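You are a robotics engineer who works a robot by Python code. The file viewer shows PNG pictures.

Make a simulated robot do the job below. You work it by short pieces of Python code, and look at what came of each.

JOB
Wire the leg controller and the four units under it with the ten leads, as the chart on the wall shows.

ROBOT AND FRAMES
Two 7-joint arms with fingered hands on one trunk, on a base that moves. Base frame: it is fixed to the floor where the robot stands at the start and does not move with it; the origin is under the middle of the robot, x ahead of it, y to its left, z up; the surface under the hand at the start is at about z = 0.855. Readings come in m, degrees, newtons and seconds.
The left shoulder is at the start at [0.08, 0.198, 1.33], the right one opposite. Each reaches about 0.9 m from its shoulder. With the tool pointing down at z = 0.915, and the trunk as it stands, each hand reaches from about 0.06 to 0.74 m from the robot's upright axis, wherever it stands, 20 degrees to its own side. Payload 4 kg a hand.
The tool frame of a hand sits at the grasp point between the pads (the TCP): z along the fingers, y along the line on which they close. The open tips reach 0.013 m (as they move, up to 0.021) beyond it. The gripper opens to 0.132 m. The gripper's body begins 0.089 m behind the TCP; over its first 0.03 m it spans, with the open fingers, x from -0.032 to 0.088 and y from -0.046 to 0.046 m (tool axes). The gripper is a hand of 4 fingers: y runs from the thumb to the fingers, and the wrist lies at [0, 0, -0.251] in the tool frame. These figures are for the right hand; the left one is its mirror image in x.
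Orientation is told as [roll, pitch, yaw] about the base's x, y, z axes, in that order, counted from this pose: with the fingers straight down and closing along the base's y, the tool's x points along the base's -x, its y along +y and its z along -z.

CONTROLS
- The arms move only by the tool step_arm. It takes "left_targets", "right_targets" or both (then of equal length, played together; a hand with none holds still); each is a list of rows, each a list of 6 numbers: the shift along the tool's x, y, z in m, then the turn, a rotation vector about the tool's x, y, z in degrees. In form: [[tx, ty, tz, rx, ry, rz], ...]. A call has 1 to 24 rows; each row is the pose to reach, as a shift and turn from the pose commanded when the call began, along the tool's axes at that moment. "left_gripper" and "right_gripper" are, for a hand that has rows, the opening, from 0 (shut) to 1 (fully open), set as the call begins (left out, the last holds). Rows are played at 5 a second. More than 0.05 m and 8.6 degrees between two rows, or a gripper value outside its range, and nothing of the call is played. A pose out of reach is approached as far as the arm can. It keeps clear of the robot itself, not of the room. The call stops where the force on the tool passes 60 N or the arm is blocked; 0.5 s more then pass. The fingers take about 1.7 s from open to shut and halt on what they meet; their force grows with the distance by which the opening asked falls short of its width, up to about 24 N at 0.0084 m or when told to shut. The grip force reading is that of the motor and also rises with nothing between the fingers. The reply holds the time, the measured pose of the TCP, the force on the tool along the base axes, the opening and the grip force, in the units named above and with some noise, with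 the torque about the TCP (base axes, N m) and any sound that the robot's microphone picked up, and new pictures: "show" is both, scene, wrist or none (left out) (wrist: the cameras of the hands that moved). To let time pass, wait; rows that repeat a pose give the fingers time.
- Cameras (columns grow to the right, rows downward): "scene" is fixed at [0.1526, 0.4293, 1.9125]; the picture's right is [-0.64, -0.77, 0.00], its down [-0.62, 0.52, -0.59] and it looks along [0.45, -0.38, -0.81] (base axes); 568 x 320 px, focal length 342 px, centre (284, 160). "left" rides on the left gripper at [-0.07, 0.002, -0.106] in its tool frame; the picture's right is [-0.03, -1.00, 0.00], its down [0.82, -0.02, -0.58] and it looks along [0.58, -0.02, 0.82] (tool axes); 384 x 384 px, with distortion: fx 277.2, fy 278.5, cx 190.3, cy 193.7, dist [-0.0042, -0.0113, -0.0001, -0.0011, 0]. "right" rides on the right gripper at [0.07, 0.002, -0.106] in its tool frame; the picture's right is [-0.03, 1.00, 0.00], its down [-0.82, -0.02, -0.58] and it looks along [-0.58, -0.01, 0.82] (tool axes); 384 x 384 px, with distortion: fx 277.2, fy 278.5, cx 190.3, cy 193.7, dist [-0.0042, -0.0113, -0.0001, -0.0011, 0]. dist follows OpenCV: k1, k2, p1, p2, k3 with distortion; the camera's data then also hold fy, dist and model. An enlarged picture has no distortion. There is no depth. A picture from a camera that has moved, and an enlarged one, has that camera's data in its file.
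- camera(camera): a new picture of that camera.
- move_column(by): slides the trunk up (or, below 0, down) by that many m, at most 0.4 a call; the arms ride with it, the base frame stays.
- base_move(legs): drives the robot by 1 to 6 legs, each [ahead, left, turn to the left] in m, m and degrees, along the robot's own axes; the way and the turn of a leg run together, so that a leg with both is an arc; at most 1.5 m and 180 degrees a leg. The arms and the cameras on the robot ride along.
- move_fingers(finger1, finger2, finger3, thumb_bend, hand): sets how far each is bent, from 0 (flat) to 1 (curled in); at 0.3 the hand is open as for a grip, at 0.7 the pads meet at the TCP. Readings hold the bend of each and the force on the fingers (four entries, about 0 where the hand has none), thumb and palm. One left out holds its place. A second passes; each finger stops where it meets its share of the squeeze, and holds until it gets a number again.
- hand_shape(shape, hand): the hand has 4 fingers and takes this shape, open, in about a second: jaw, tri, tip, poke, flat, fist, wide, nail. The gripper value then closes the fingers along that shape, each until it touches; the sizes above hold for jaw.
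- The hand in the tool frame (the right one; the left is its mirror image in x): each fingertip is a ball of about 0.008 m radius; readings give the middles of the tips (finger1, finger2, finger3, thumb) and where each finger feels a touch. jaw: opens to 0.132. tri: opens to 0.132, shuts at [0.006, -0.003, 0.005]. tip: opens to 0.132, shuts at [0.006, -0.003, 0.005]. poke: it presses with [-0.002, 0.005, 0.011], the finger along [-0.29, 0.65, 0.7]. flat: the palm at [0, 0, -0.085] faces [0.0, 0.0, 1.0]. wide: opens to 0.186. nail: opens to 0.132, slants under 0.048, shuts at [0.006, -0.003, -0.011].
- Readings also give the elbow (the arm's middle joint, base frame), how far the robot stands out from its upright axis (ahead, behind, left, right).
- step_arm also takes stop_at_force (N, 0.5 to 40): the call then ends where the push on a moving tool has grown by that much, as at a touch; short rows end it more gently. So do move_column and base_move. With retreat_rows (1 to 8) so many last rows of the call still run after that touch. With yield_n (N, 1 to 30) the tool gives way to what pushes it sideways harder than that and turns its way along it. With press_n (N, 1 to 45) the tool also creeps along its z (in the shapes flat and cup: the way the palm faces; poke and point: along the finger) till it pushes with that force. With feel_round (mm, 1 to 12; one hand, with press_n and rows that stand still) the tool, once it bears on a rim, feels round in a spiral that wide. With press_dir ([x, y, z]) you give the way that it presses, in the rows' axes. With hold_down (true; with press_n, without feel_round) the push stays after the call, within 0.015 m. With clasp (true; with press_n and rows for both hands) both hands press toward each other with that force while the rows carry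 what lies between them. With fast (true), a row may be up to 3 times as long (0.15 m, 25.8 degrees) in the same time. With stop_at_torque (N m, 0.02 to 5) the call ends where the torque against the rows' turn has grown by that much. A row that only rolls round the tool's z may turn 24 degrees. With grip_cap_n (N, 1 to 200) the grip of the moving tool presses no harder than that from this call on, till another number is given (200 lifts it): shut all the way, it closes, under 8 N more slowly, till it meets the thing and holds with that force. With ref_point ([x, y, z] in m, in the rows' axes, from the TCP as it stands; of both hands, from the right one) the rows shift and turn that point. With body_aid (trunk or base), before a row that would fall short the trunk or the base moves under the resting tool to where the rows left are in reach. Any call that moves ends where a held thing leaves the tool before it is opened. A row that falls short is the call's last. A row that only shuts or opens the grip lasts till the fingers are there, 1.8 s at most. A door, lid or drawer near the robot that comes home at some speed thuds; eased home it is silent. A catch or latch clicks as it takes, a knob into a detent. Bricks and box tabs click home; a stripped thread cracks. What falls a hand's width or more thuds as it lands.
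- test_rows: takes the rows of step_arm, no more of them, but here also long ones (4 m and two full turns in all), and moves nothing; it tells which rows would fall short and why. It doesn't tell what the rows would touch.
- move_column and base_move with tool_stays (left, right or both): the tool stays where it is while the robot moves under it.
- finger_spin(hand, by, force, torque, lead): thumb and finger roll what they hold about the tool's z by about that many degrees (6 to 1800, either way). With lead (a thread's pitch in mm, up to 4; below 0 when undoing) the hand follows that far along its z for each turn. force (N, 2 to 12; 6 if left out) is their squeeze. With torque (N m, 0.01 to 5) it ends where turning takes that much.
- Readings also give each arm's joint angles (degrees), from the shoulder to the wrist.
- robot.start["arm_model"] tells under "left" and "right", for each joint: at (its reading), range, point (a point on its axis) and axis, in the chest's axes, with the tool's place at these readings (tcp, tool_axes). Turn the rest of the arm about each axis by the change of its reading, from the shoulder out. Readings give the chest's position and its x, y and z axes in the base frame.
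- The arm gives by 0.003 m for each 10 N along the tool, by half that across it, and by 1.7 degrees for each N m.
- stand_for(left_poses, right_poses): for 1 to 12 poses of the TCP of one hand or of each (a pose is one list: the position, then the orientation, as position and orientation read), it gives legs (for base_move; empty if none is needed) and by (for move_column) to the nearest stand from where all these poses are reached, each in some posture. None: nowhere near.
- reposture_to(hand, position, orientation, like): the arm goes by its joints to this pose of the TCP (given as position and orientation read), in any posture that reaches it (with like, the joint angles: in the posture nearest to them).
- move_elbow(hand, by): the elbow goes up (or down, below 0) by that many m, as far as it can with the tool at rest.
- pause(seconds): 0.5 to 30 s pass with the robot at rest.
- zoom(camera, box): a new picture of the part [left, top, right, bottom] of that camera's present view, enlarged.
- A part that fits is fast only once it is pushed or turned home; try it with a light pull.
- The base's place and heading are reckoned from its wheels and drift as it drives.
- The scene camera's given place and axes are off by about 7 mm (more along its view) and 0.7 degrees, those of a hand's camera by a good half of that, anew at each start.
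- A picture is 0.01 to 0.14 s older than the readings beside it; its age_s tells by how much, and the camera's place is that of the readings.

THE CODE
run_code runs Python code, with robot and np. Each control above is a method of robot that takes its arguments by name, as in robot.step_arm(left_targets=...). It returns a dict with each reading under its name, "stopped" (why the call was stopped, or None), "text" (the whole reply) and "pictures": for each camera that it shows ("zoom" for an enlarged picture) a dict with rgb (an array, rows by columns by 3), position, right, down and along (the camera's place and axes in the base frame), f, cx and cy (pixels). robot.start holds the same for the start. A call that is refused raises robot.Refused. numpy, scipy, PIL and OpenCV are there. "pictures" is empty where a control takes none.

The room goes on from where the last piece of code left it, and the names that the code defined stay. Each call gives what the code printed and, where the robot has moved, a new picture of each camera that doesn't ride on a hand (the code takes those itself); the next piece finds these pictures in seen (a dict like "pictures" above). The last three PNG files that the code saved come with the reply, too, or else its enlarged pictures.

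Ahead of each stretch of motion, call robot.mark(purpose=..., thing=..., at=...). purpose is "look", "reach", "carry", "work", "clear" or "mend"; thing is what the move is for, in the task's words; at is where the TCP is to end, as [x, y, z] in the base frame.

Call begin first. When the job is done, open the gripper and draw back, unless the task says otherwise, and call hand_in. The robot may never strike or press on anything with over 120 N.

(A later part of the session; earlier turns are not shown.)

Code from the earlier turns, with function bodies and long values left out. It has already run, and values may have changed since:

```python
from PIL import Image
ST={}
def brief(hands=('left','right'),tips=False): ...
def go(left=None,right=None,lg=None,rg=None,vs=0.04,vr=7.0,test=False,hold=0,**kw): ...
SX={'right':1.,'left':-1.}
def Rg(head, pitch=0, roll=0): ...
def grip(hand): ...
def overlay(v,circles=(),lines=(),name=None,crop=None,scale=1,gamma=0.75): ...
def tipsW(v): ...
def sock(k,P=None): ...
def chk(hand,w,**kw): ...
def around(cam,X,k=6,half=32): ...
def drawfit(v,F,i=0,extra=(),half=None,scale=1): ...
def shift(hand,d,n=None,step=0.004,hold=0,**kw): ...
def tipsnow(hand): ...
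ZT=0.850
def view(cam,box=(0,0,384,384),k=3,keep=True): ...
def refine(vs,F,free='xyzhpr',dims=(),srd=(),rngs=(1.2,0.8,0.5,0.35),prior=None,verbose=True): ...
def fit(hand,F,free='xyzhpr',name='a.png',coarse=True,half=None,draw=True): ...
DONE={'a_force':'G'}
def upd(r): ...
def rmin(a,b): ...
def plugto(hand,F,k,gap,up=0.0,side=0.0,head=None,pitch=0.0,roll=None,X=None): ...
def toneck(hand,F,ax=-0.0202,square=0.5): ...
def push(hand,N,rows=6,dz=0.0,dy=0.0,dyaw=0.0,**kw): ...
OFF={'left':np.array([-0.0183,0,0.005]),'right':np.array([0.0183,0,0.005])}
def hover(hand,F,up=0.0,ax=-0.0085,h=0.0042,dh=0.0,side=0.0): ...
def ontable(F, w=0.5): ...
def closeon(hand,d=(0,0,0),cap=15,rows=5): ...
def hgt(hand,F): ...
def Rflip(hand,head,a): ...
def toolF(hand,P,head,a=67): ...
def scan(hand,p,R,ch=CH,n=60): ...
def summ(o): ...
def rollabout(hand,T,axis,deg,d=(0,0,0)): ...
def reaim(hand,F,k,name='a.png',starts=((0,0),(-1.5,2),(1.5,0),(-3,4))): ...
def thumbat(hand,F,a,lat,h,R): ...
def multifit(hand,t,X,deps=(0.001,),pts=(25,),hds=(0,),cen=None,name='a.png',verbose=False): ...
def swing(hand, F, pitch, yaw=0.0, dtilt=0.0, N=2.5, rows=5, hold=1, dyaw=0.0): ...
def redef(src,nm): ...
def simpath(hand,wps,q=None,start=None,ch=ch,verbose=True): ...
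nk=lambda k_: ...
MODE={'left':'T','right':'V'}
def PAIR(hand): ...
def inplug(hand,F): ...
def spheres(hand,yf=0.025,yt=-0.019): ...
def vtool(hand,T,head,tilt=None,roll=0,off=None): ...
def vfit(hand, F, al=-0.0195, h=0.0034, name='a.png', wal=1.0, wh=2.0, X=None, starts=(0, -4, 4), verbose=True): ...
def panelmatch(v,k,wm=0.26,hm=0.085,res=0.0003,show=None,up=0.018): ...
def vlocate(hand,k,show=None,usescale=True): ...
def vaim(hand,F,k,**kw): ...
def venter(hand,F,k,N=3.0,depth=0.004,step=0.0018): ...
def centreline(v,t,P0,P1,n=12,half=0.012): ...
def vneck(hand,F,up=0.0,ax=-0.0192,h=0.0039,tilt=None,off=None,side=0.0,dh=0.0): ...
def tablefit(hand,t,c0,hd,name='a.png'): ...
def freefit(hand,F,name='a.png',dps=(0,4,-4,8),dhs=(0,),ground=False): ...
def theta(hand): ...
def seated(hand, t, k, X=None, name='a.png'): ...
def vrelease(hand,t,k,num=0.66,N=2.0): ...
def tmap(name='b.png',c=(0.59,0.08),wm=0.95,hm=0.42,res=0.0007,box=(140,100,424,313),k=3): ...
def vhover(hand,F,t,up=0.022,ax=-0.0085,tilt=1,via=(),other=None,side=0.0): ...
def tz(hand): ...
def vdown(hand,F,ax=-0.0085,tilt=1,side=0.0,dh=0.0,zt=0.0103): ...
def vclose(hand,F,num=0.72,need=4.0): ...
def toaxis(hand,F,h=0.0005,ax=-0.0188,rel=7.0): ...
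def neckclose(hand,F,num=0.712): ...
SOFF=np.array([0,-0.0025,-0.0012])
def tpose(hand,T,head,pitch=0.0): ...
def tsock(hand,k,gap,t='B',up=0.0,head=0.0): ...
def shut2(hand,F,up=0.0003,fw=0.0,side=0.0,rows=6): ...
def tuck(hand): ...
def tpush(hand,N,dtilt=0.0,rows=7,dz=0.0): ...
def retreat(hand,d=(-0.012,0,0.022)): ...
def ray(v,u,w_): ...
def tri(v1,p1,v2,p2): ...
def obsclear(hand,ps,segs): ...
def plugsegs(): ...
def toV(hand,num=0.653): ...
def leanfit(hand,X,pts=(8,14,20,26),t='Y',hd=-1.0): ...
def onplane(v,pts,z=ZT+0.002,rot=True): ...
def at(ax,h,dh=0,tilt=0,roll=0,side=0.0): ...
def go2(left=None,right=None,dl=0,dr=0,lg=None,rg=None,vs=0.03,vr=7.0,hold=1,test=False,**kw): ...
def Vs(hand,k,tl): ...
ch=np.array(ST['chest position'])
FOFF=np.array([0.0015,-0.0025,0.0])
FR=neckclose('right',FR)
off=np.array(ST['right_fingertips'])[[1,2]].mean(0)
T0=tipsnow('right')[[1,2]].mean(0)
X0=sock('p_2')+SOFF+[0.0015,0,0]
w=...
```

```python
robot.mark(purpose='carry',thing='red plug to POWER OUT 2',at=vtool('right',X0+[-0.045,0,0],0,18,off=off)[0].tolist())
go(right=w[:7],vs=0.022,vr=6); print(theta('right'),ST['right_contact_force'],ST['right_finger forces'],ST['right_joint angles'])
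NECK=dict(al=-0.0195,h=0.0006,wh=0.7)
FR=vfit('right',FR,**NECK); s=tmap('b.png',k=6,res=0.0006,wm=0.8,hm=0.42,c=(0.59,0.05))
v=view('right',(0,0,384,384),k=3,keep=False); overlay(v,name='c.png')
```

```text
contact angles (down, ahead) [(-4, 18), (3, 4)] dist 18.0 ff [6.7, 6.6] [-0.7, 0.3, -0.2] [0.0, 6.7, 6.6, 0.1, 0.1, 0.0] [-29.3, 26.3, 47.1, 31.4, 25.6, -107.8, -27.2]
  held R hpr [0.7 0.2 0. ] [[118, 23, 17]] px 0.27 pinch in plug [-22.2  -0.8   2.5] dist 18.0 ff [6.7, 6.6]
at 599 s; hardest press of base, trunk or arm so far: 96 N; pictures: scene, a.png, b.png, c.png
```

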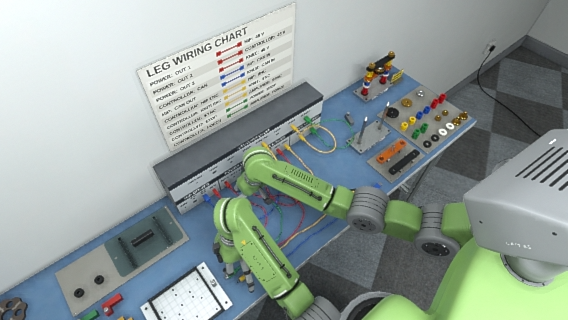

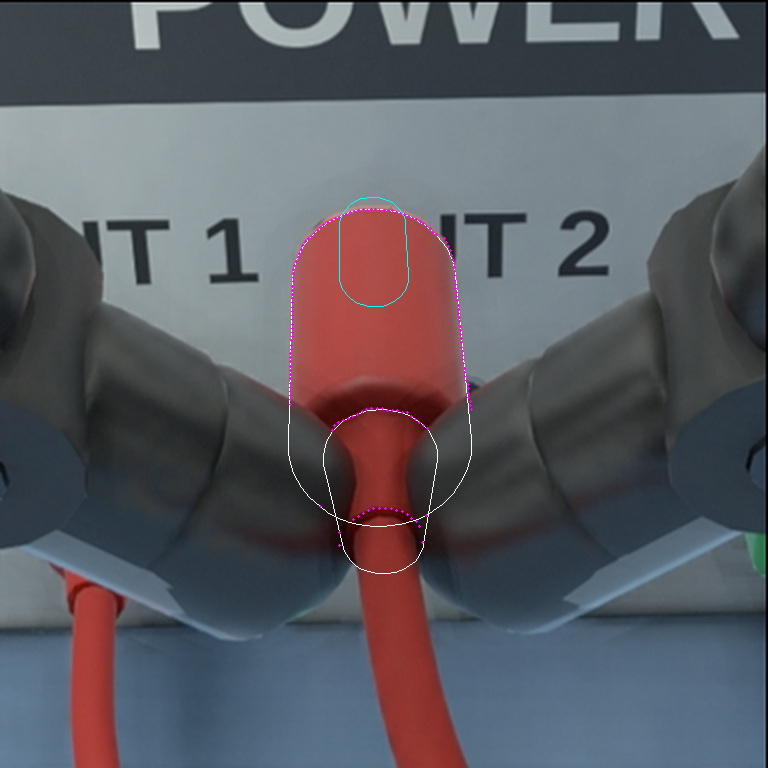

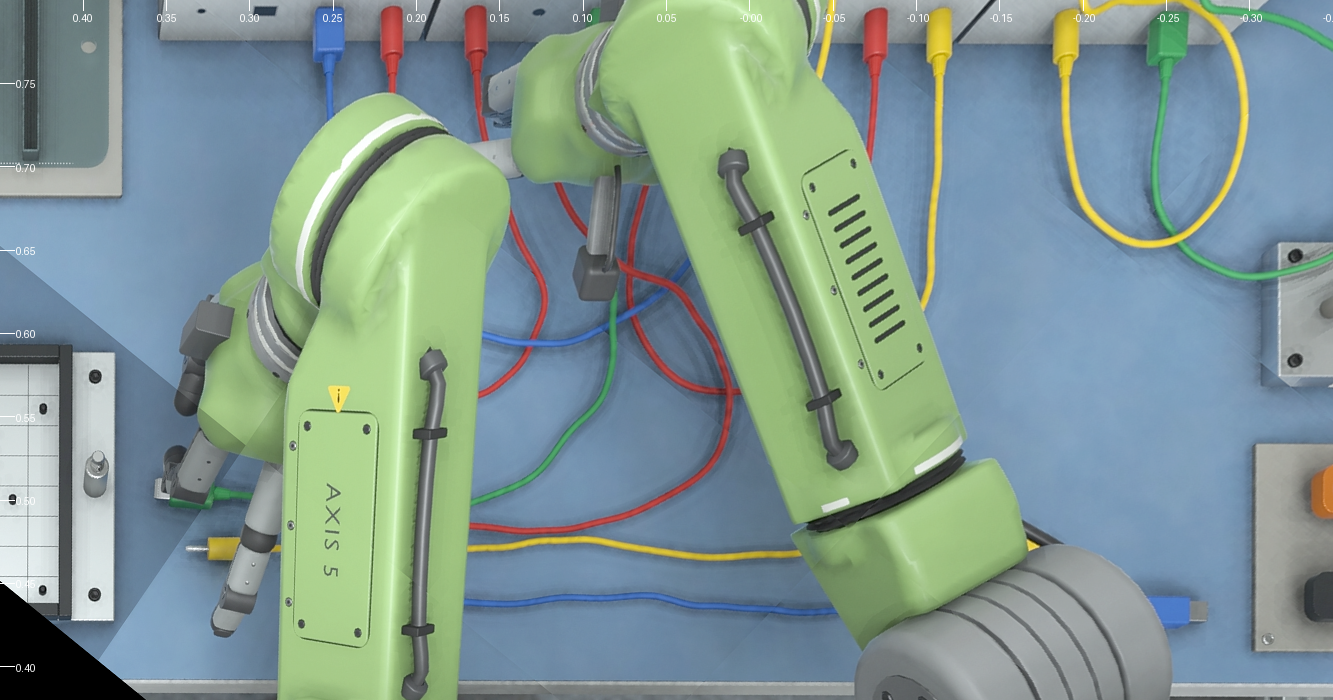

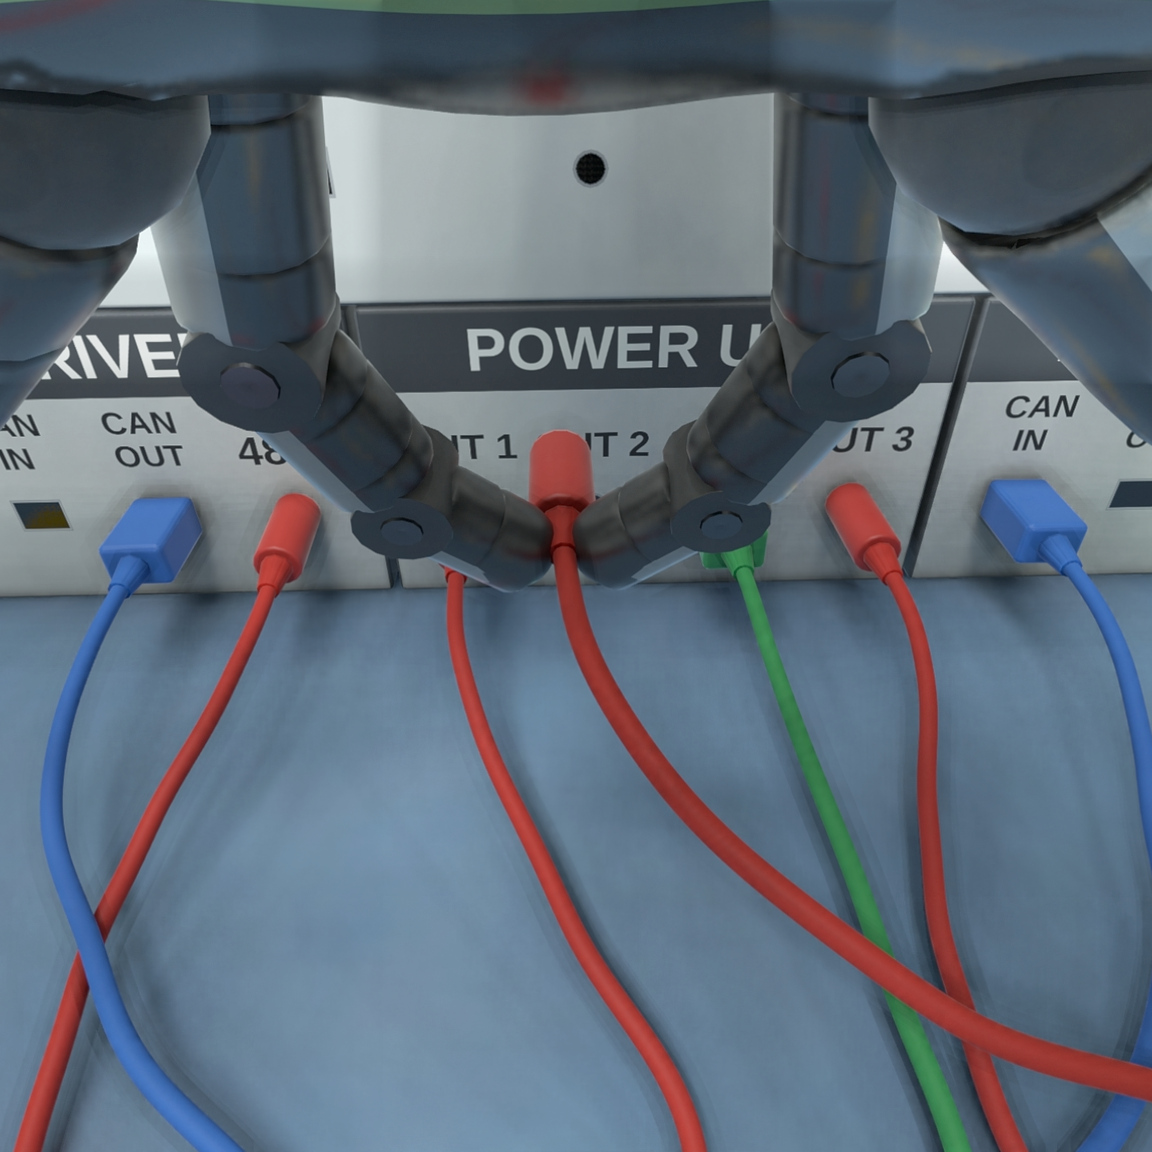

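```python
w2=[vtool('right',X0+[-0.070,0.002,0.003],-0.7,18.5,off=off)]
go(right=w2,vs=0.014,vr=4,hold=1); print(theta('right'),ST['right_contact_force'],ST['right_finger forces'],ST['right_joint angles'])
NECK=dict(al=-0.0197,h=0.0007,wh=5,wal=4)
FR=vaim('right',FR,'p_2',**NECK)
```

```text
contact angles (down, ahead) [(-4, 25), (3, 2)] dist 18.0 ff [6.6, 6.6] [-0.5, -0.3, 0.0] [0.1, 6.6, 6.6, 0.0, 0.1, 0.0] [-28.2, 30.3, 38.6, 29.2, 21.0, -98.7, -31.0]
  p_2 match [2.22 0.7 ] scale -0.87% roll -0.03 cc 0.94 area 57 | seen ([2.14, 0.4], np.float64(6.8), np.float64(6.6)) -> off map (x,y,z) [ 1.66 -2.16 -1.15]
  held R hpr [ 0.3 -1.7  0. ] [[112, 23, 13]] px 0.20 pinch in plug [-19.7  -0.8   0.8] dist 18.0 ff [6.6, 6.6]
  tip rel (in,left,up) [-27.97   2.03   1.22]
at 601 s; hardest press of base, trunk or arm so far: 96 N; pictures: scene, a.png
```

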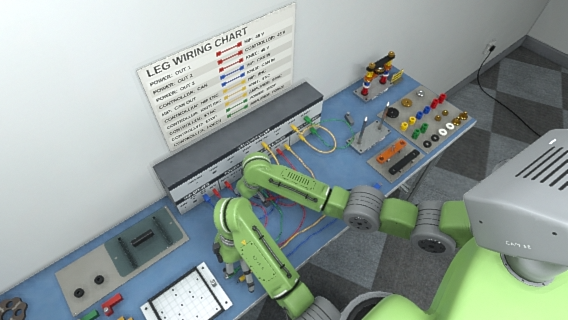

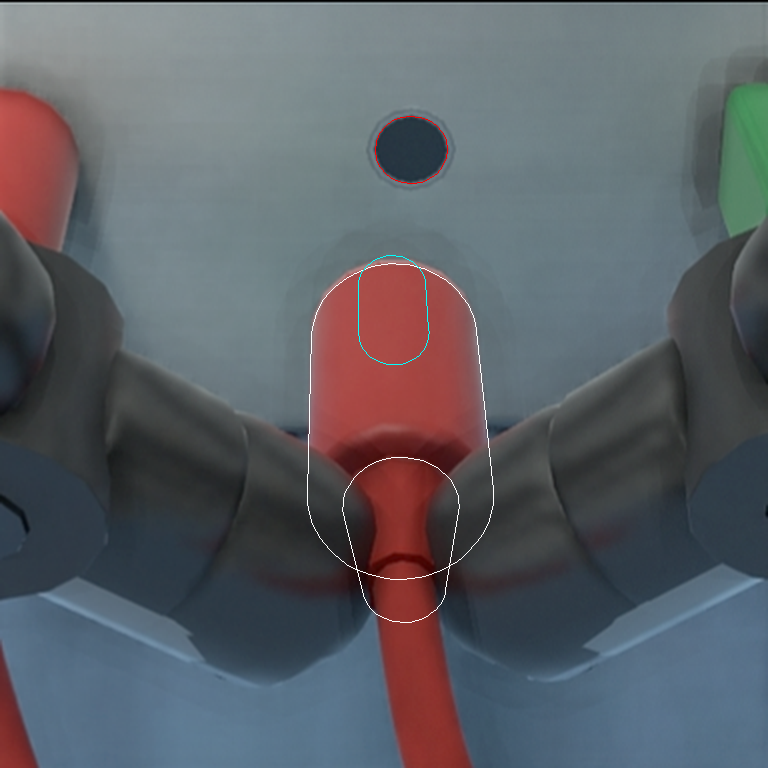

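```python
SOFF=np.array([0.0016,-0.0022,-0.0012])
w=[plugto('right',FR,'p_2',0.003,pitch=0.0,X=FR['X'])]; chk('right',w)
segs={k:v_ for k,v_ in plugsegs().items() if k[:3] in('p_1','p_s','p_3','h_4','h_c','k_c','c_k')}; print(obsclear('right',w+[plugto('right',FR,'p_2',-0.0095,pitch=0.0,X=FR['X'])],segs))
go(right=w+[plugto('right',FR,'p_2',-0.012,pitch=0.0,X=FR['X'])],test=True)
go(right=w,vs=0.009,vr=3,hold=1); print(theta('right'),ST['right_contact_force'],ST['right_finger forces'],ST['right_joint angles'])
FR=vaim('right',FR,'p_2',**NECK)
```

```text
right clearance mm {'table': (21.7, 'f2_0')}
{'h_48': (37.8, 'f1_0'), 'h_48_n': (25.8, 'f1_0'), 'p_1': (7.5, 'f2_0'), 'p_1_n': (3.7, 'f2_0'), 'p_3': (33.6, 'f3_1'), 'p_3_n': (32.2, 'f3_1'), 'h_canout': (38.0, 'f1_0'), 'h_canout_n': (28.8, 'f1_0'), 'k_canin': (41.7, 'th_0'), 'k_canin_n': (32.5, 'th_0'), 'c_kneeenc': (80.2, 'th_1'), 'c_kneeenc_n': (73.7, 'th_1'), 'p_stop': (6.0, 'f3_0'), 'p_stop_n': (3.6, 'f3_0')}
2 rows: every row is in reach
right fingertips at the last pose, as now bent (base frame): [[0.708, 0.236, 0.886], [0.746, 0.142, 0.881], [0.746, 0.124, 0.881], [0.703, 0.033, 0.887]]
contact angles (down, ahead) [(6, 18), (3, 3)] dist 18.0 ff [6.6, 6.6] [-0.6, 0.7, -1.3] [0.0, 6.6, 6.6, 0.0, 0.0, 0.1] [-27.3, 36.3, 32.6, 26.7, 17.7, -93.1, -33.0]
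  p_2 match [2.31 1.51] scale +0.14% roll -0.07 cc 0.88 area 53 -> off map (x,y,z) [-0.25 -2.18 -1.04]
  held R hpr [-0.5  0.3  0. ] [[114, 21, 16]] px 0.16 pinch in plug [-19.7  -0.8   0.7] dist 18.0 ff [6.6, 6.6]
  tip rel (in,left,up) [-3.19 -0.83  1.07]
at 602 s; hardest press of base, trunk or arm so far: 96 N; pictures: scene, a.png
```

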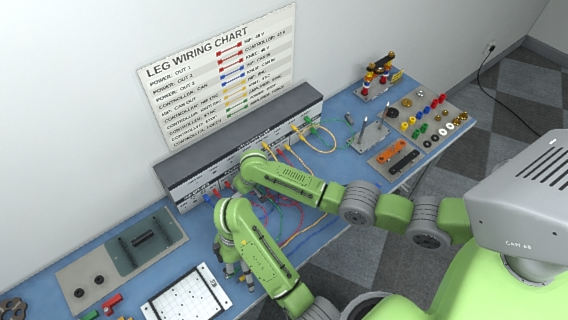

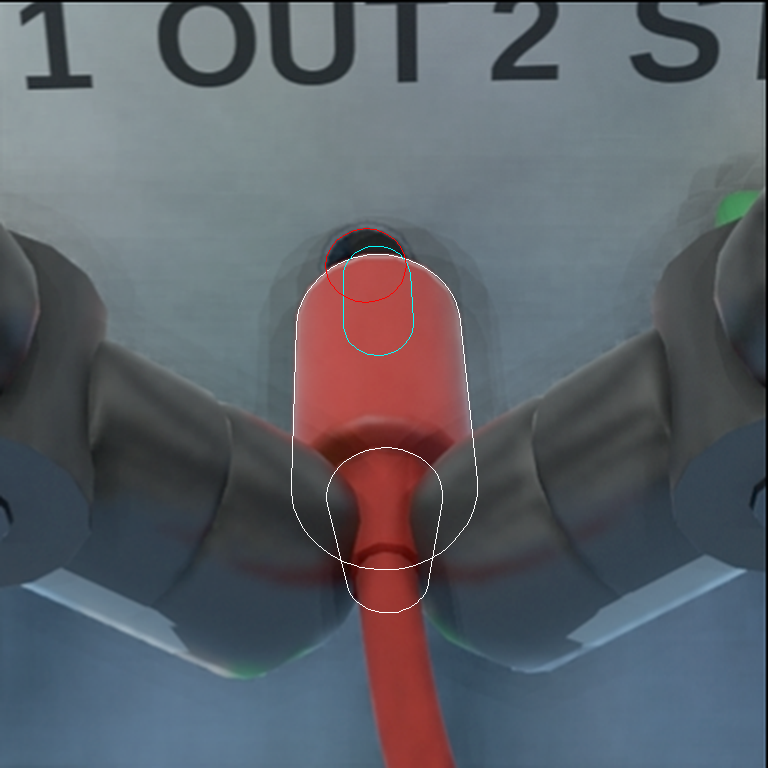

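```python
FR['e']=np.array([-0.0038,-0.0007,0.0009])
FR=venter('right',FR,'p_2',N=4,depth=0.005,**NECK)
```

```text
enter: moved [ 7.3  0.6 -2.3] F [-0.6, -0.7, -0.4] ff [0.0, 7.0, 7.0, 0.1, 0.0, 0.0] [] stopped in row 5 ( of 5 [None, [-0.0187, 0.0037, 0.0059], [-0.0185, -0.0028, 0.0059], None]
   contact angles (down, ahead) [(-4, 13), (2, -1)] dist 18.0 ff [7.0, 7.0]
  p_2 match [2.46 1.61] scale -0.75% roll -0.17 cc 0.92 area 50 -> off map (x,y,z) [ 1.22 -2.35 -1.85]
  held R hpr [-0.4  2.5  0. ] [[117, 22, 15]] px 0.15 pinch in plug [-19.7  -0.8   0.8] dist 18.0 ff [7.0, 7.0]
  tip rel (in,left,up) [2.54 0.   1.08]
at 603 s; hardest press of base, trunk or arm so far: 96 N; pictures: scene, a.png
```

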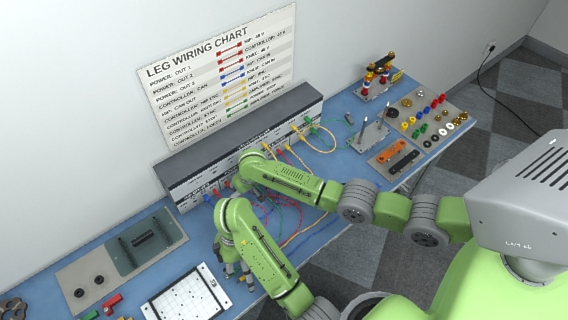

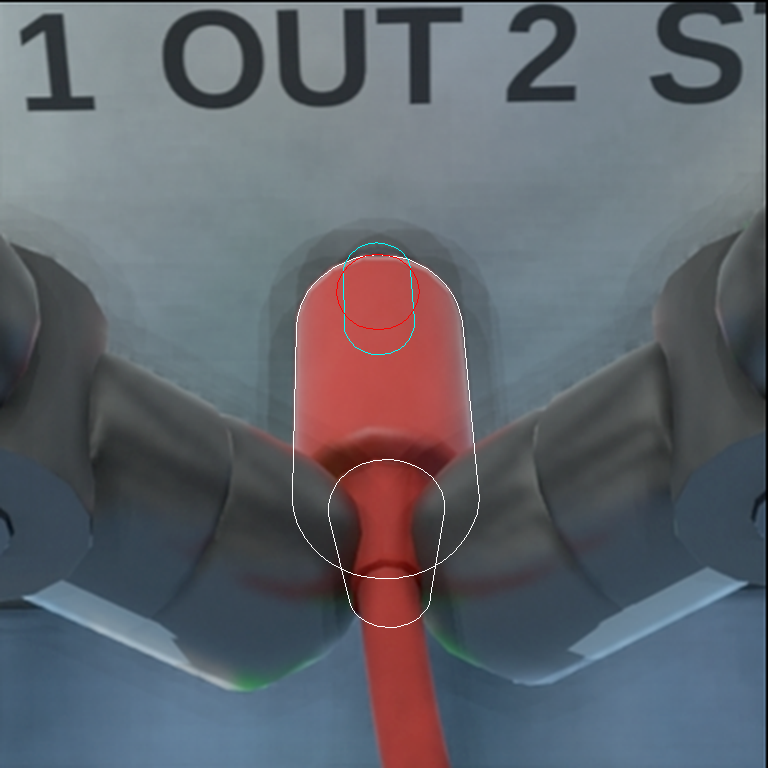

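```python
sn=push('right',16,rows=10,dz=0.0015); print(theta('right'),ST['right_orientation'])
FR=vaim('right',FR,'p_2',**dict(NECK,al=-0.0188,wal=1,wh=1))
```

```text
push: moved [6.7 2.5 2.6] F [-11.9, 0.5, -0.8] mean [-9.84, 0.32, -0.32] ff [0.0, 10.1, 9.4, 0.0, 0.1, 0.1] ['heard: snap'] None [None, [-0.02, 0.0044, 0.0052], [-0.0194, -0.0057, 0.0048], None]
  tips to panel mm [68.8 30.8 31.8 73.4] [[0.0178, 0.1012, -0.013], [-0.0185, 0.0096, 0.0041], [-0.0177, -0.0092, 0.0046], [0.0177, -0.1008, -0.014]]
contact angles (down, ahead) [(12, 16), (3, 26)] dist 18.8 ff [10.1, 9.4] [-0.7, -20.0, -1.0]
  p_2 match [0.67 2.06] scale -0.35% roll -0.09 cc 0.86 area 50 -> off map (x,y,z) [ 0.54 -0.55 -2.  ]
  held R hpr [-0.1 -1.4  0. ] [[112, 22, 15]] px 0.23 pinch in plug [-18.6   0.2   1.2] dist 18.8 ff [10.1, 9.4]
  tip rel (in,left,up) [ 8.82 -0.03  0.59]
at 606 s; hardest press of base, trunk or arm so far: 96 N; pictures: scene, a.png
```

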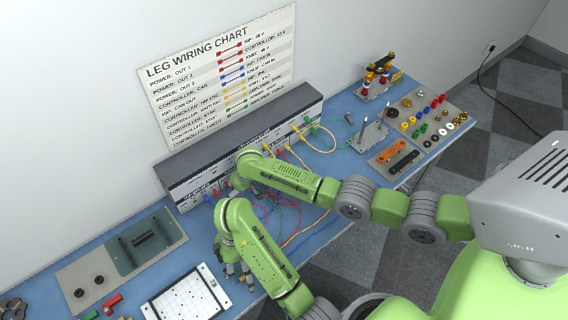

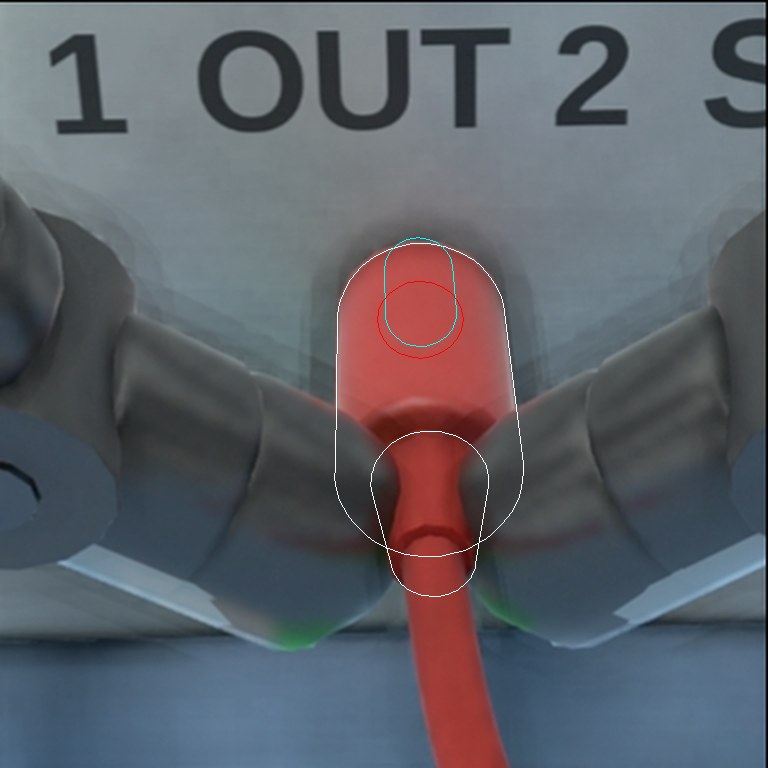

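```python
Fs=vrelease('right','R','p_2',num=0.672,N=2.0)
if Fs['e'][0]>0.0088: DONE['p_2']='R'
vL=view('left',(0,0,384,384),k=3,keep=False); overlay(vL,name='b.png')
```

```text
pull: moved mm [-1.9 -1.4  1.4] F [2.6, -0.4, -0.9] mean [0.78, -0.08, -0.78] [] None
[[-0.018, 0.0145, 0.0048], [-0.0176, -0.0134, 0.005]] [-0.8, -0.4, 0.6] None
  p_2 match [1.46 1.46] scale -0.88% roll -0.03 cc 0.85 area 52 -> off map (x,y,z) [ 1.38 -1.36 -1.82]
  p_2: in by 11.7 of 9.5 mm [[159, 34, 8]] px 0.69
at 608 s; hardest press of base, trunk or arm so far: 96 N; pictures: scene, a.png, b.png
```

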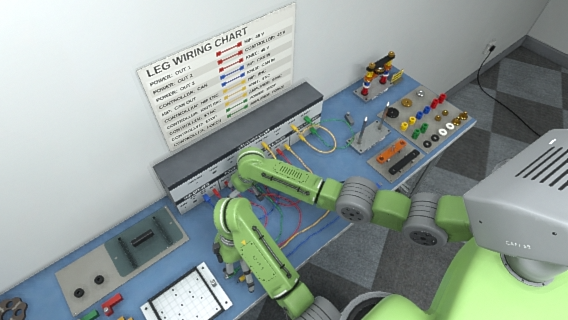

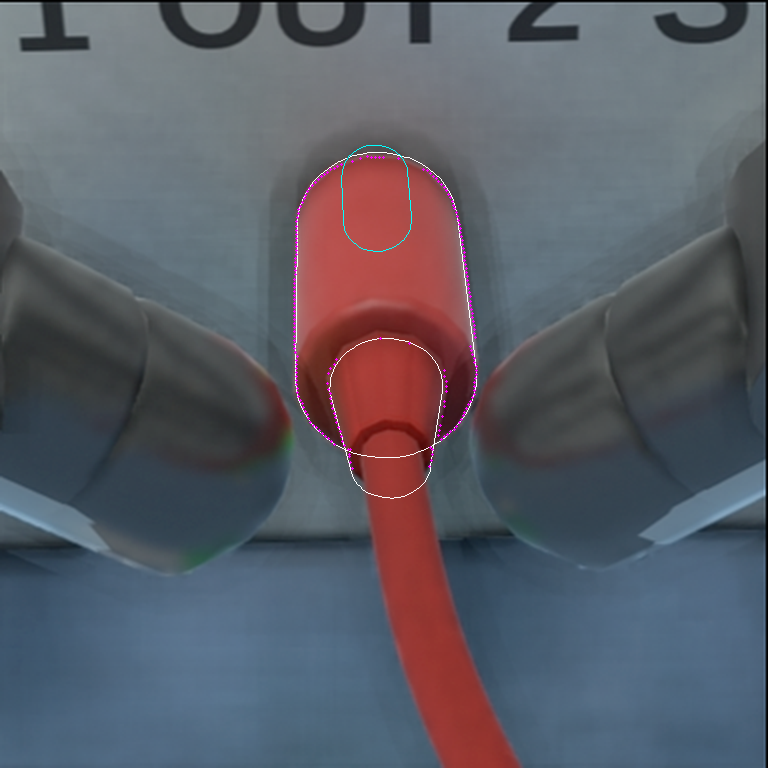

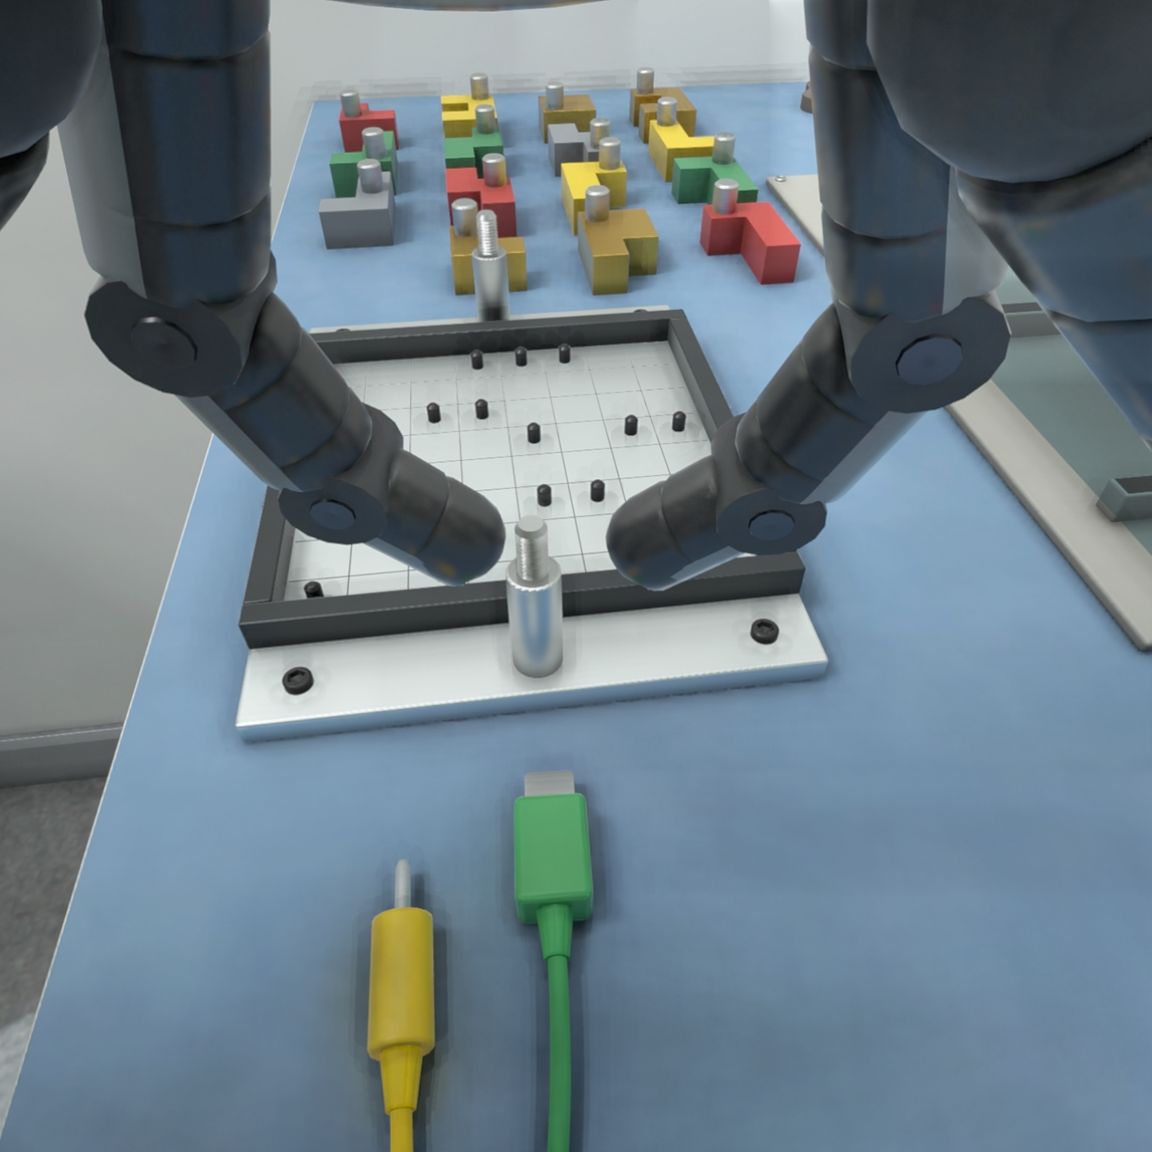

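```python
FG=tablefit('left','G',np.array([0.505,0.335,0.8565])+FOFF,85)
wr=[retreat('right',(-0.006,0.001,0.016)),retreat('right',(-0.04,0.006,0.05)),vtool('right',[0.655,0.10,0.985],-10,22),vtool('right',[0.60,-0.06,0.985],-42,26),vtool('right',[0.50,-0.215,0.935],-78,32)]
wl=[vtool('left',[0.505,0.32,0.915],84,30,off=OFF['left']),hover('left',ontable(FG),0.016,ax=-0.008,side=-0.0008)]
chk('right',wr); PS=go2(left=wl,right=wr,dl=9,test=True,vs=0.035,vr=8)
```

```text
G [0.5025 0.3344 0.8544] head 85.6 [[180, 68, 20]] px 0.28 tips [[9.7, -18.3, 89.0], [12.3, 13.5, 89.2]]
right clearance mm {'panel': (27.2, 'f2_0'), 'table': (28.3, 'f2_0')}
16 rows: every row is in reach
 min centre distance of the hands 0.117
at 608 s; hardest press of base, trunk or arm so far: 96 N; pictures: scene, a.png
```

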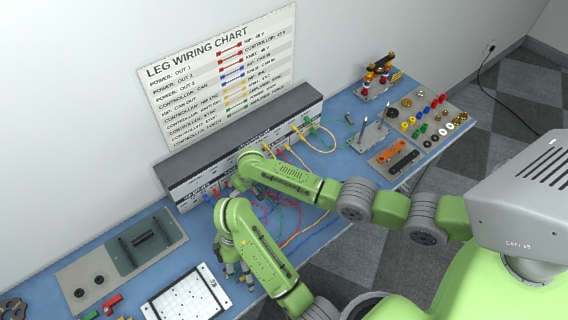

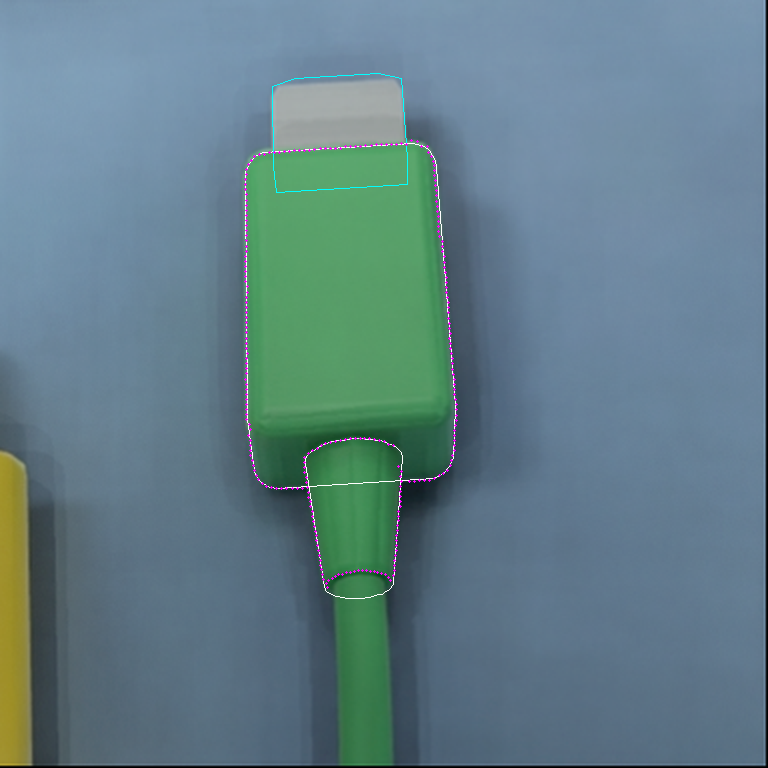

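```python
def body(h,p,R): return np.array([p+R@q for q in([0,0,0],[0,0,-0.06],[0,0,-0.12],[0,0,-0.19],[0,0,-0.25],[0.076*SX[h],0,-0.115])])
for i in range(len(PS['left'])):
    D_=np.linalg.norm(body('left',*PS['left'][i])[:,None]-body('right',*PS['right'][i])[None],axis=2); print(i,D_.min().round(3),np.unravel_index(D_.argmin(),D_.shape),'wrists',D_[4,4].round(3),end=' | ')
```

```text
0 0.152 (np.int64(5), np.int64(5)) wrists 0.194 | 1 0.127 (np.int64(5), np.int64(5)) wrists 0.173 | 2 0.118 (np.int64(5), np.int64(5)) wrists 0.169 | 3 0.117 (np.int64(5), np.int64(5)) wrists 0.172 | 4 0.131 (np.int64(5), np.int64(5)) wrists 0.187 | 5 0.148 (np.int64(5), np.int64(5)) wrists 0.204 | 6 0.166 (np.int64(5), np.int64(5)) wrists 0.223 | 7 0.186 (np.int64(5), np.int64(5)) wrists 0.243 | 8 0.206 (np.int64(5), np.int64(5)) wrists 0.262 | 9 0.215 (np.int64(5), np.int64(5)) wrists 0.252 | 10 0.226 (np.int64(5), np.int64(5)) wrists 0.244 | 11 0.239 (np.int64(4), np.int64(4)) wrists 0.239 | 12 0.236 (np.int64(4), np.int64(4)) wrists 0.236 | 13 0.238 (np.int64(4), np.int64(4)) wrists 0.238 | 14 0.228 (np.int64(4), np.int64(5)) wrists 0.229 | 15 0.228 (np.int64(4), np.int64(5)) wrists 0.229 |
at 608 s; hardest press of base, trunk or arm so far: 96 N; pictures: none, as the robot has not moved
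```

```python
robot.mark(purpose='reach',thing='green lead, free plug',at=hover('left',FG,0.0)[0].tolist())
upd(robot.hand_shape(shape='tip',hand='left')); MODE['left']='T'
FG=ontable(FG)
go2(left=wl,right=wr,dl=8,lg=0.18,vs=0.035,vr=8); brief(tips=True); print(ST['right_elbow'],ST['left_elbow'])
FG=tablefit('left','G',FG['c'],FG['ang'][0]); s=tmap('b.png',k=6,res=0.0006,wm=0.8,hm=0.42,c=(0.59,0.05))
```

```text
t 613.1 stopped: None
  left [0.5037 0.3317 0.8944] [-0.1, 49.9, -94.1] F [-0.1, 0.5, -0.1] open 0.0226 grip 0.0 ff [0.0, 0.1, 0.0, 0.0, 0.1, 0.0] q [ -18.  -20.   67.   53.    1. -137.   53.]
    tips [[-0.0182, 0.0194, 0.0051], [0.0176, 0.0194, 0.0049], [0.0177, -0.0191, 0.0051], [-0.0187, -0.0204, 0.0055]] [0.63, 0.63, 0.63, 0.63]
  right [ 0.498  -0.1983  0.929 ] [0.2, -31.8, -78.2] F [0.1, -0.2, -0.1] open 0.1879 grip 0.1 ff [0.1, 0.1, 0.1, 0.0, 0.1, 0.0] q [ -10.  -35.   88.   56.   15. -132.   36.]
    tips [[0.0178, 0.1012, -0.013], [-0.0178, 0.0127, 0.0042], [-0.0176, -0.0134, 0.005], [0.0177, -0.1008, -0.014]] [0.02, 0.67, 0.67, 0.0]
   ["left joints allow a turn about the tool's z of: [220.0, -120.0]", "right joints allow a turn about the tool's z of: [130.0, -220.0]", 'hardest press of base, trunk or arm so far: 96 N', 'stops so far: 2']
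[0.1715, -0.117, 1.0799] [0.1997, 0.2398, 1.0419]
G [0.5027 0.3353 0.856 ] head 85.8 [[180, 51, 22]] px 0.37 tips [[-11.3, -20.7, 21.1], [-11.4, 19.1, 20.5]]
at 613 s; hardest press of base, trunk or arm so far: 96 N; pictures: scene, a.png, b.png
```

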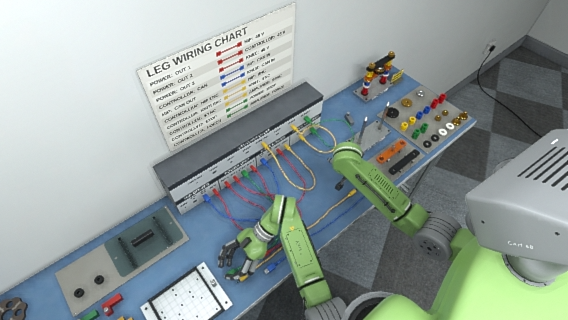

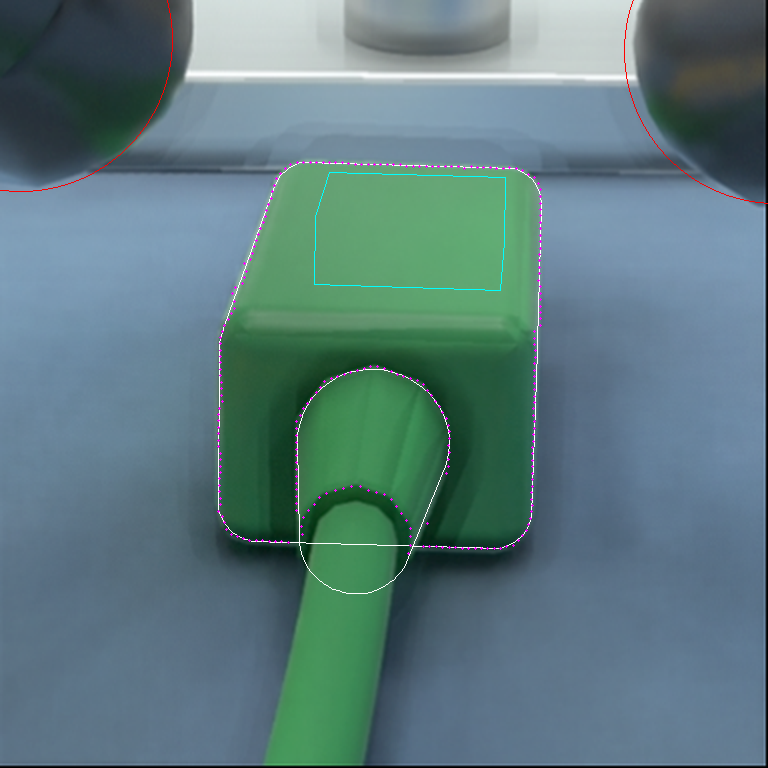

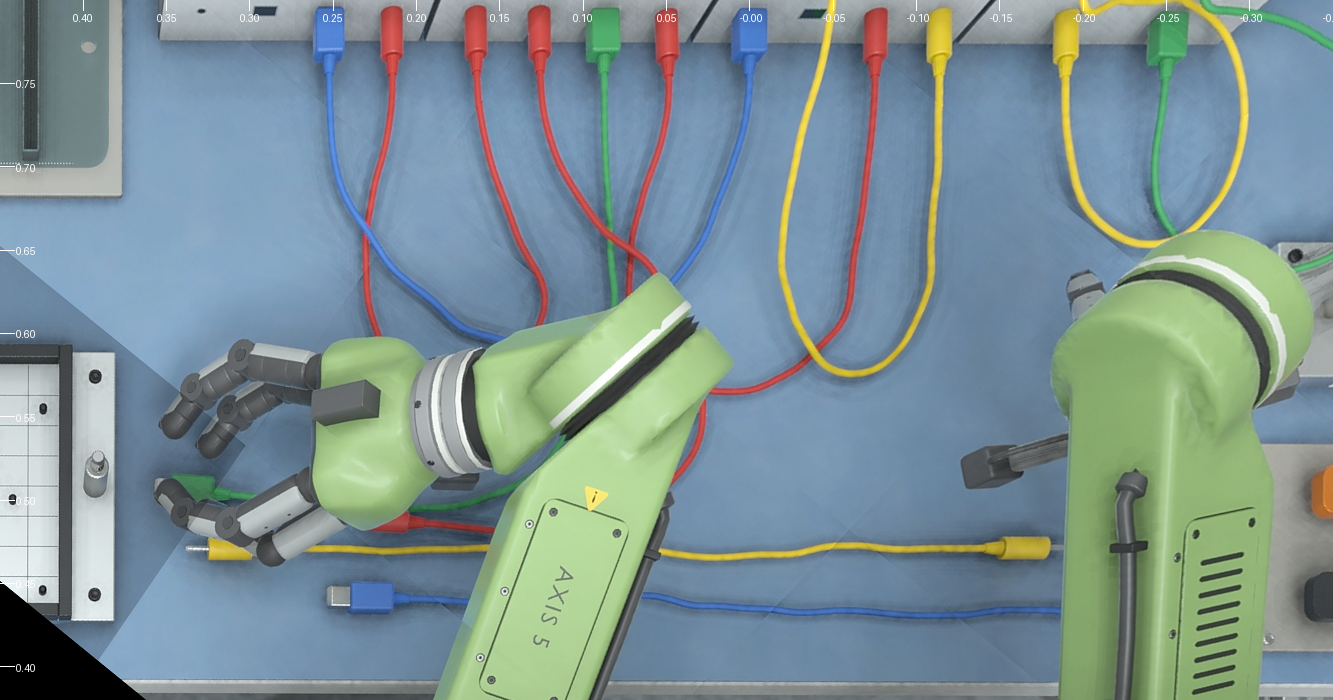

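```python
w=[hover('left',FG,0.006,ax=-0.008,side=-0.0003),hover('left',FG,0.0,ax=-0.008,h=0.0033,side=-0.0003)]; chk('left',w)
go(left=w,vs=0.007,hold=1); print(ST['left_contact_force'],ST.get('left_touch'),((tipsnow('left')[:,2]-ZT)*1000).round(1))
FG=fit('left',FG,free='xyzh')
```

```text
left clearance mm {'table': (1.6, 'f1_0')}
[0.3, 0.8, 2.4] [[-0.0226, 0.019, 0.0147], None, None, [-0.0241, -0.022, 0.0145]] [ 9.8 37.3 37.3  9.2]
G c [0.5029 0.3376 0.8562] hpr [85.8  0.   0. ] {} {} med px 0.24 [[182, 58, 22]]
  pinch in plug mm [-7.2  0.   3.8] plug-in-hand hpr [ 0.3 -0.  -0.1] tips [[-7.3, -19.4, 3.5], [-7.1, 20.4, 2.9]]
at 614 s; hardest press of base, trunk or arm so far: 96 N; pictures: scene, a.png
```

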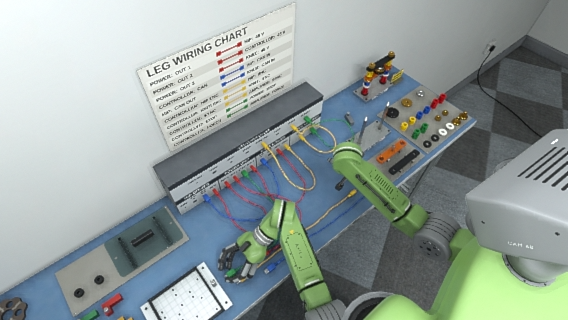

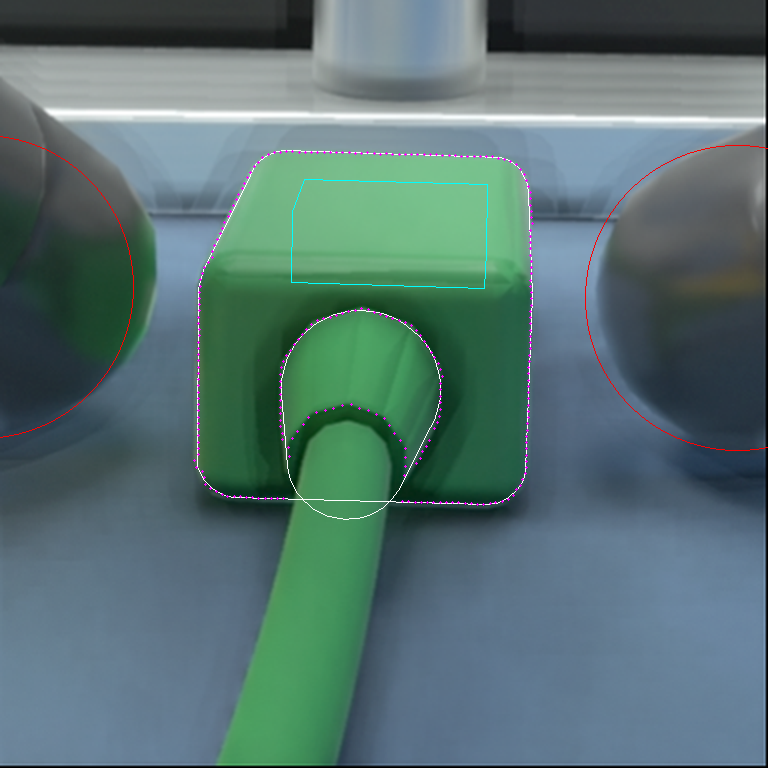

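```python
FG=shut2('left',FG,up=0.0006,fw=-0.0012)
P=grip('left')[0]; XS=sock('c_stop')+SOFF
wc=[tpose('left',P+[0.002,-0.003,0.02],84),tpose('left',[0.54,0.305,0.925],68),tpose('left',[0.605,0.235,0.985],42),tpose('left',[0.665,0.13,1.008],15),plugto('left',FG,'c_stop',0.036,up=0.038,side=0.008,X=XS)]
chk('left',wc); go(left=wc+[plugto('left',FG,'c_stop',-0.012,X=XS)],test=True); simpath('left',[('%d'%i,q) for i,q in enumerate(wc)],ch=ch)
```

```text
t 615.8 stopped: None
  left [0.5039 0.3349 0.8774] [0.0, 49.9, -94.7] F [0.6, -0.2, -0.1] open 0.0077 grip 16.4 ff [14.4, 0.1, 0.1, 0.1, 14.2, 0.0] q [ -18.  -20.   65.   53.   -1. -133.   52.]
    tips [[-0.0179, 0.0136, 0.0054], [0.0186, 0.0047, 0.004], [0.018, -0.0047, 0.0039], [-0.0195, -0.0128, 0.0046]] [0.66, 0.71, 0.71, 0.66]
   ["left joints allow a turn about the tool's z of: [220.0, -120.0]", 'hardest press of base, trunk or arm so far: 96 N', 'stops so far: 2']
[[-0.0174, 0.0092, 0.0046], None, None, [-0.0184, -0.0074, 0.0048]]
G c [0.5037 0.3252 0.8591] hpr [86.3 -0.9  0.3] {} {} med px 0.44 [[115, 24, 10]]
  pinch in plug mm [1.9 0.5 1.3] plug-in-hand hpr [ 1.  -0.8  0.3] tips [[2.1, -13.1, 1.2], [0.9, 13.4, 0.4]]
left clearance mm {'table': (7.3, 'f1_0')}
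15 rows: every row is in reach
left fingertips at the last pose, as now bent (base frame): [[0.767, 0.055, 0.97], [0.789, 0.064, 0.999], [0.79, 0.074, 0.999], [0.767, 0.082, 0.97]]
  0          [ -19.  -19.   66.   53.   -1. -135.   50.] err 0.0 maxstep 1 elbow [0.2  0.24 1.04]
  1          [ -20.  -22.   69.   61.   -7. -125.   28.] err 0.0 maxstep 5 elbow [0.19 0.24 1.04]
  2          [ -23.  -18.   71.   65.   -8. -111.   -0.] err 0.0 maxstep 5 elbow [0.2  0.23 1.05]
  3          [-26.  -8.  68.  61.  -2. -96. -26.] err 0.0 maxstep 4 elbow [0.23 0.21 1.06]
  4          [-24.   3.  61.  53.   5. -82. -45.] err 0.0 maxstep 5 elbow [0.27 0.2  1.08]
at 616 s; hardest press of base, trunk or arm so far: 96 N; pictures: scene, a.png
```

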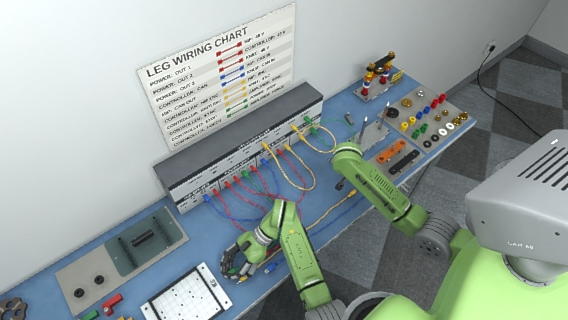

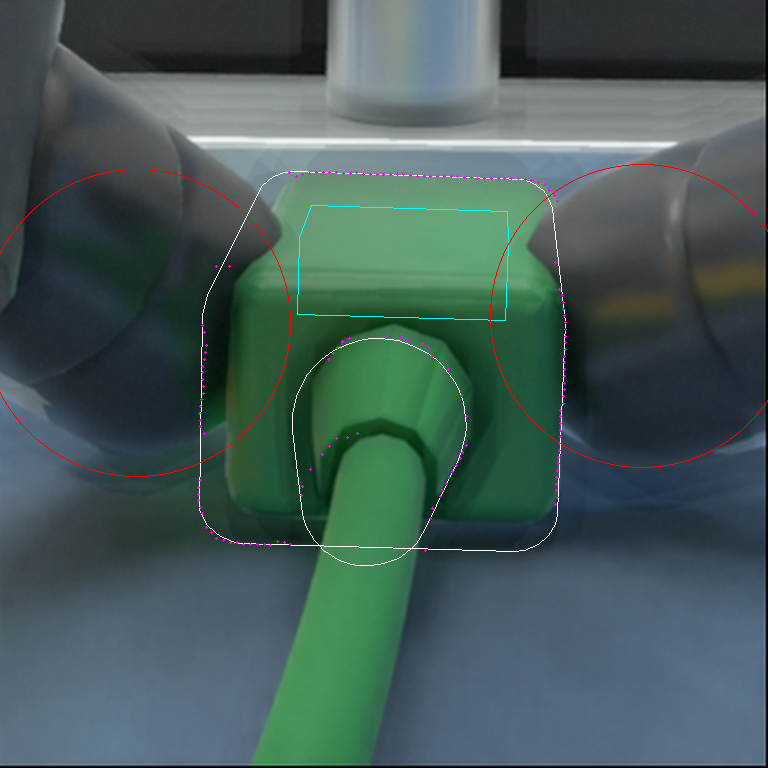

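```python
def tprior(hand,t,al=-0.0084,h=0.0035):
    P,hd,pt,rl=grip(hand); T=tipsnow(hand)[[0,3]].mean(0); G_=Rg(hd,pt,rl); return dict(t=t,c=T-G_@[al,0,h],ang=np.array([hd,pt,rl]),G=G_)
def tfit(hand,t,al=-0.0084,h=0.0035,name='a.png'):
    res=[]
    for ds in(0,0.001,-0.001):
        F0=tprior(hand,t,al,h); F0['c']=F0['c']+F0['G']@[0,ds,0]
        v=around(hand,F0['c']+F0['G']@[-0.006,0,0],k=4,half=48) if not res else res[0][1]['v']
        Fa=refine([v],F0,free='xyzhpr',rngs=(1.5,1.0,0.7,0.5,0.35),verbose=False); Fa['v']=v; res.append((np.dot(Fa['n'][0],[1,1.5,2])/(0.7+Fa['rms']),Fa))
    F=max(res,key=lambda a:a[0])[1]; P,hd,pt,rl=grip(hand); Gh=Rg(hd,pt,rl); F['rel']=(Gh.T@(F['c']-P),Gh.T@F['G'])
    print(F['ang'].round(1),F['n'],round(F['rms'],2),'tips',inplug(hand,F).tolist())
    Image.fromarray(drawfit(F['v'],F,0,extra=[(q,0.008,'red') for q in tipsW(F['v'])[PAIR(hand)]],scale=2)).save(name); return F
FG=tfit('left','G')
```

```text
[85.4 -0.6  0.3] [[158, 59, 22]] 0.44 tips [[-6.5, -12.7, 3.2], [-8.0, 13.7, 2.3]]
at 616 s; hardest press of base, trunk or arm so far: 96 N; pictures: a.png
```

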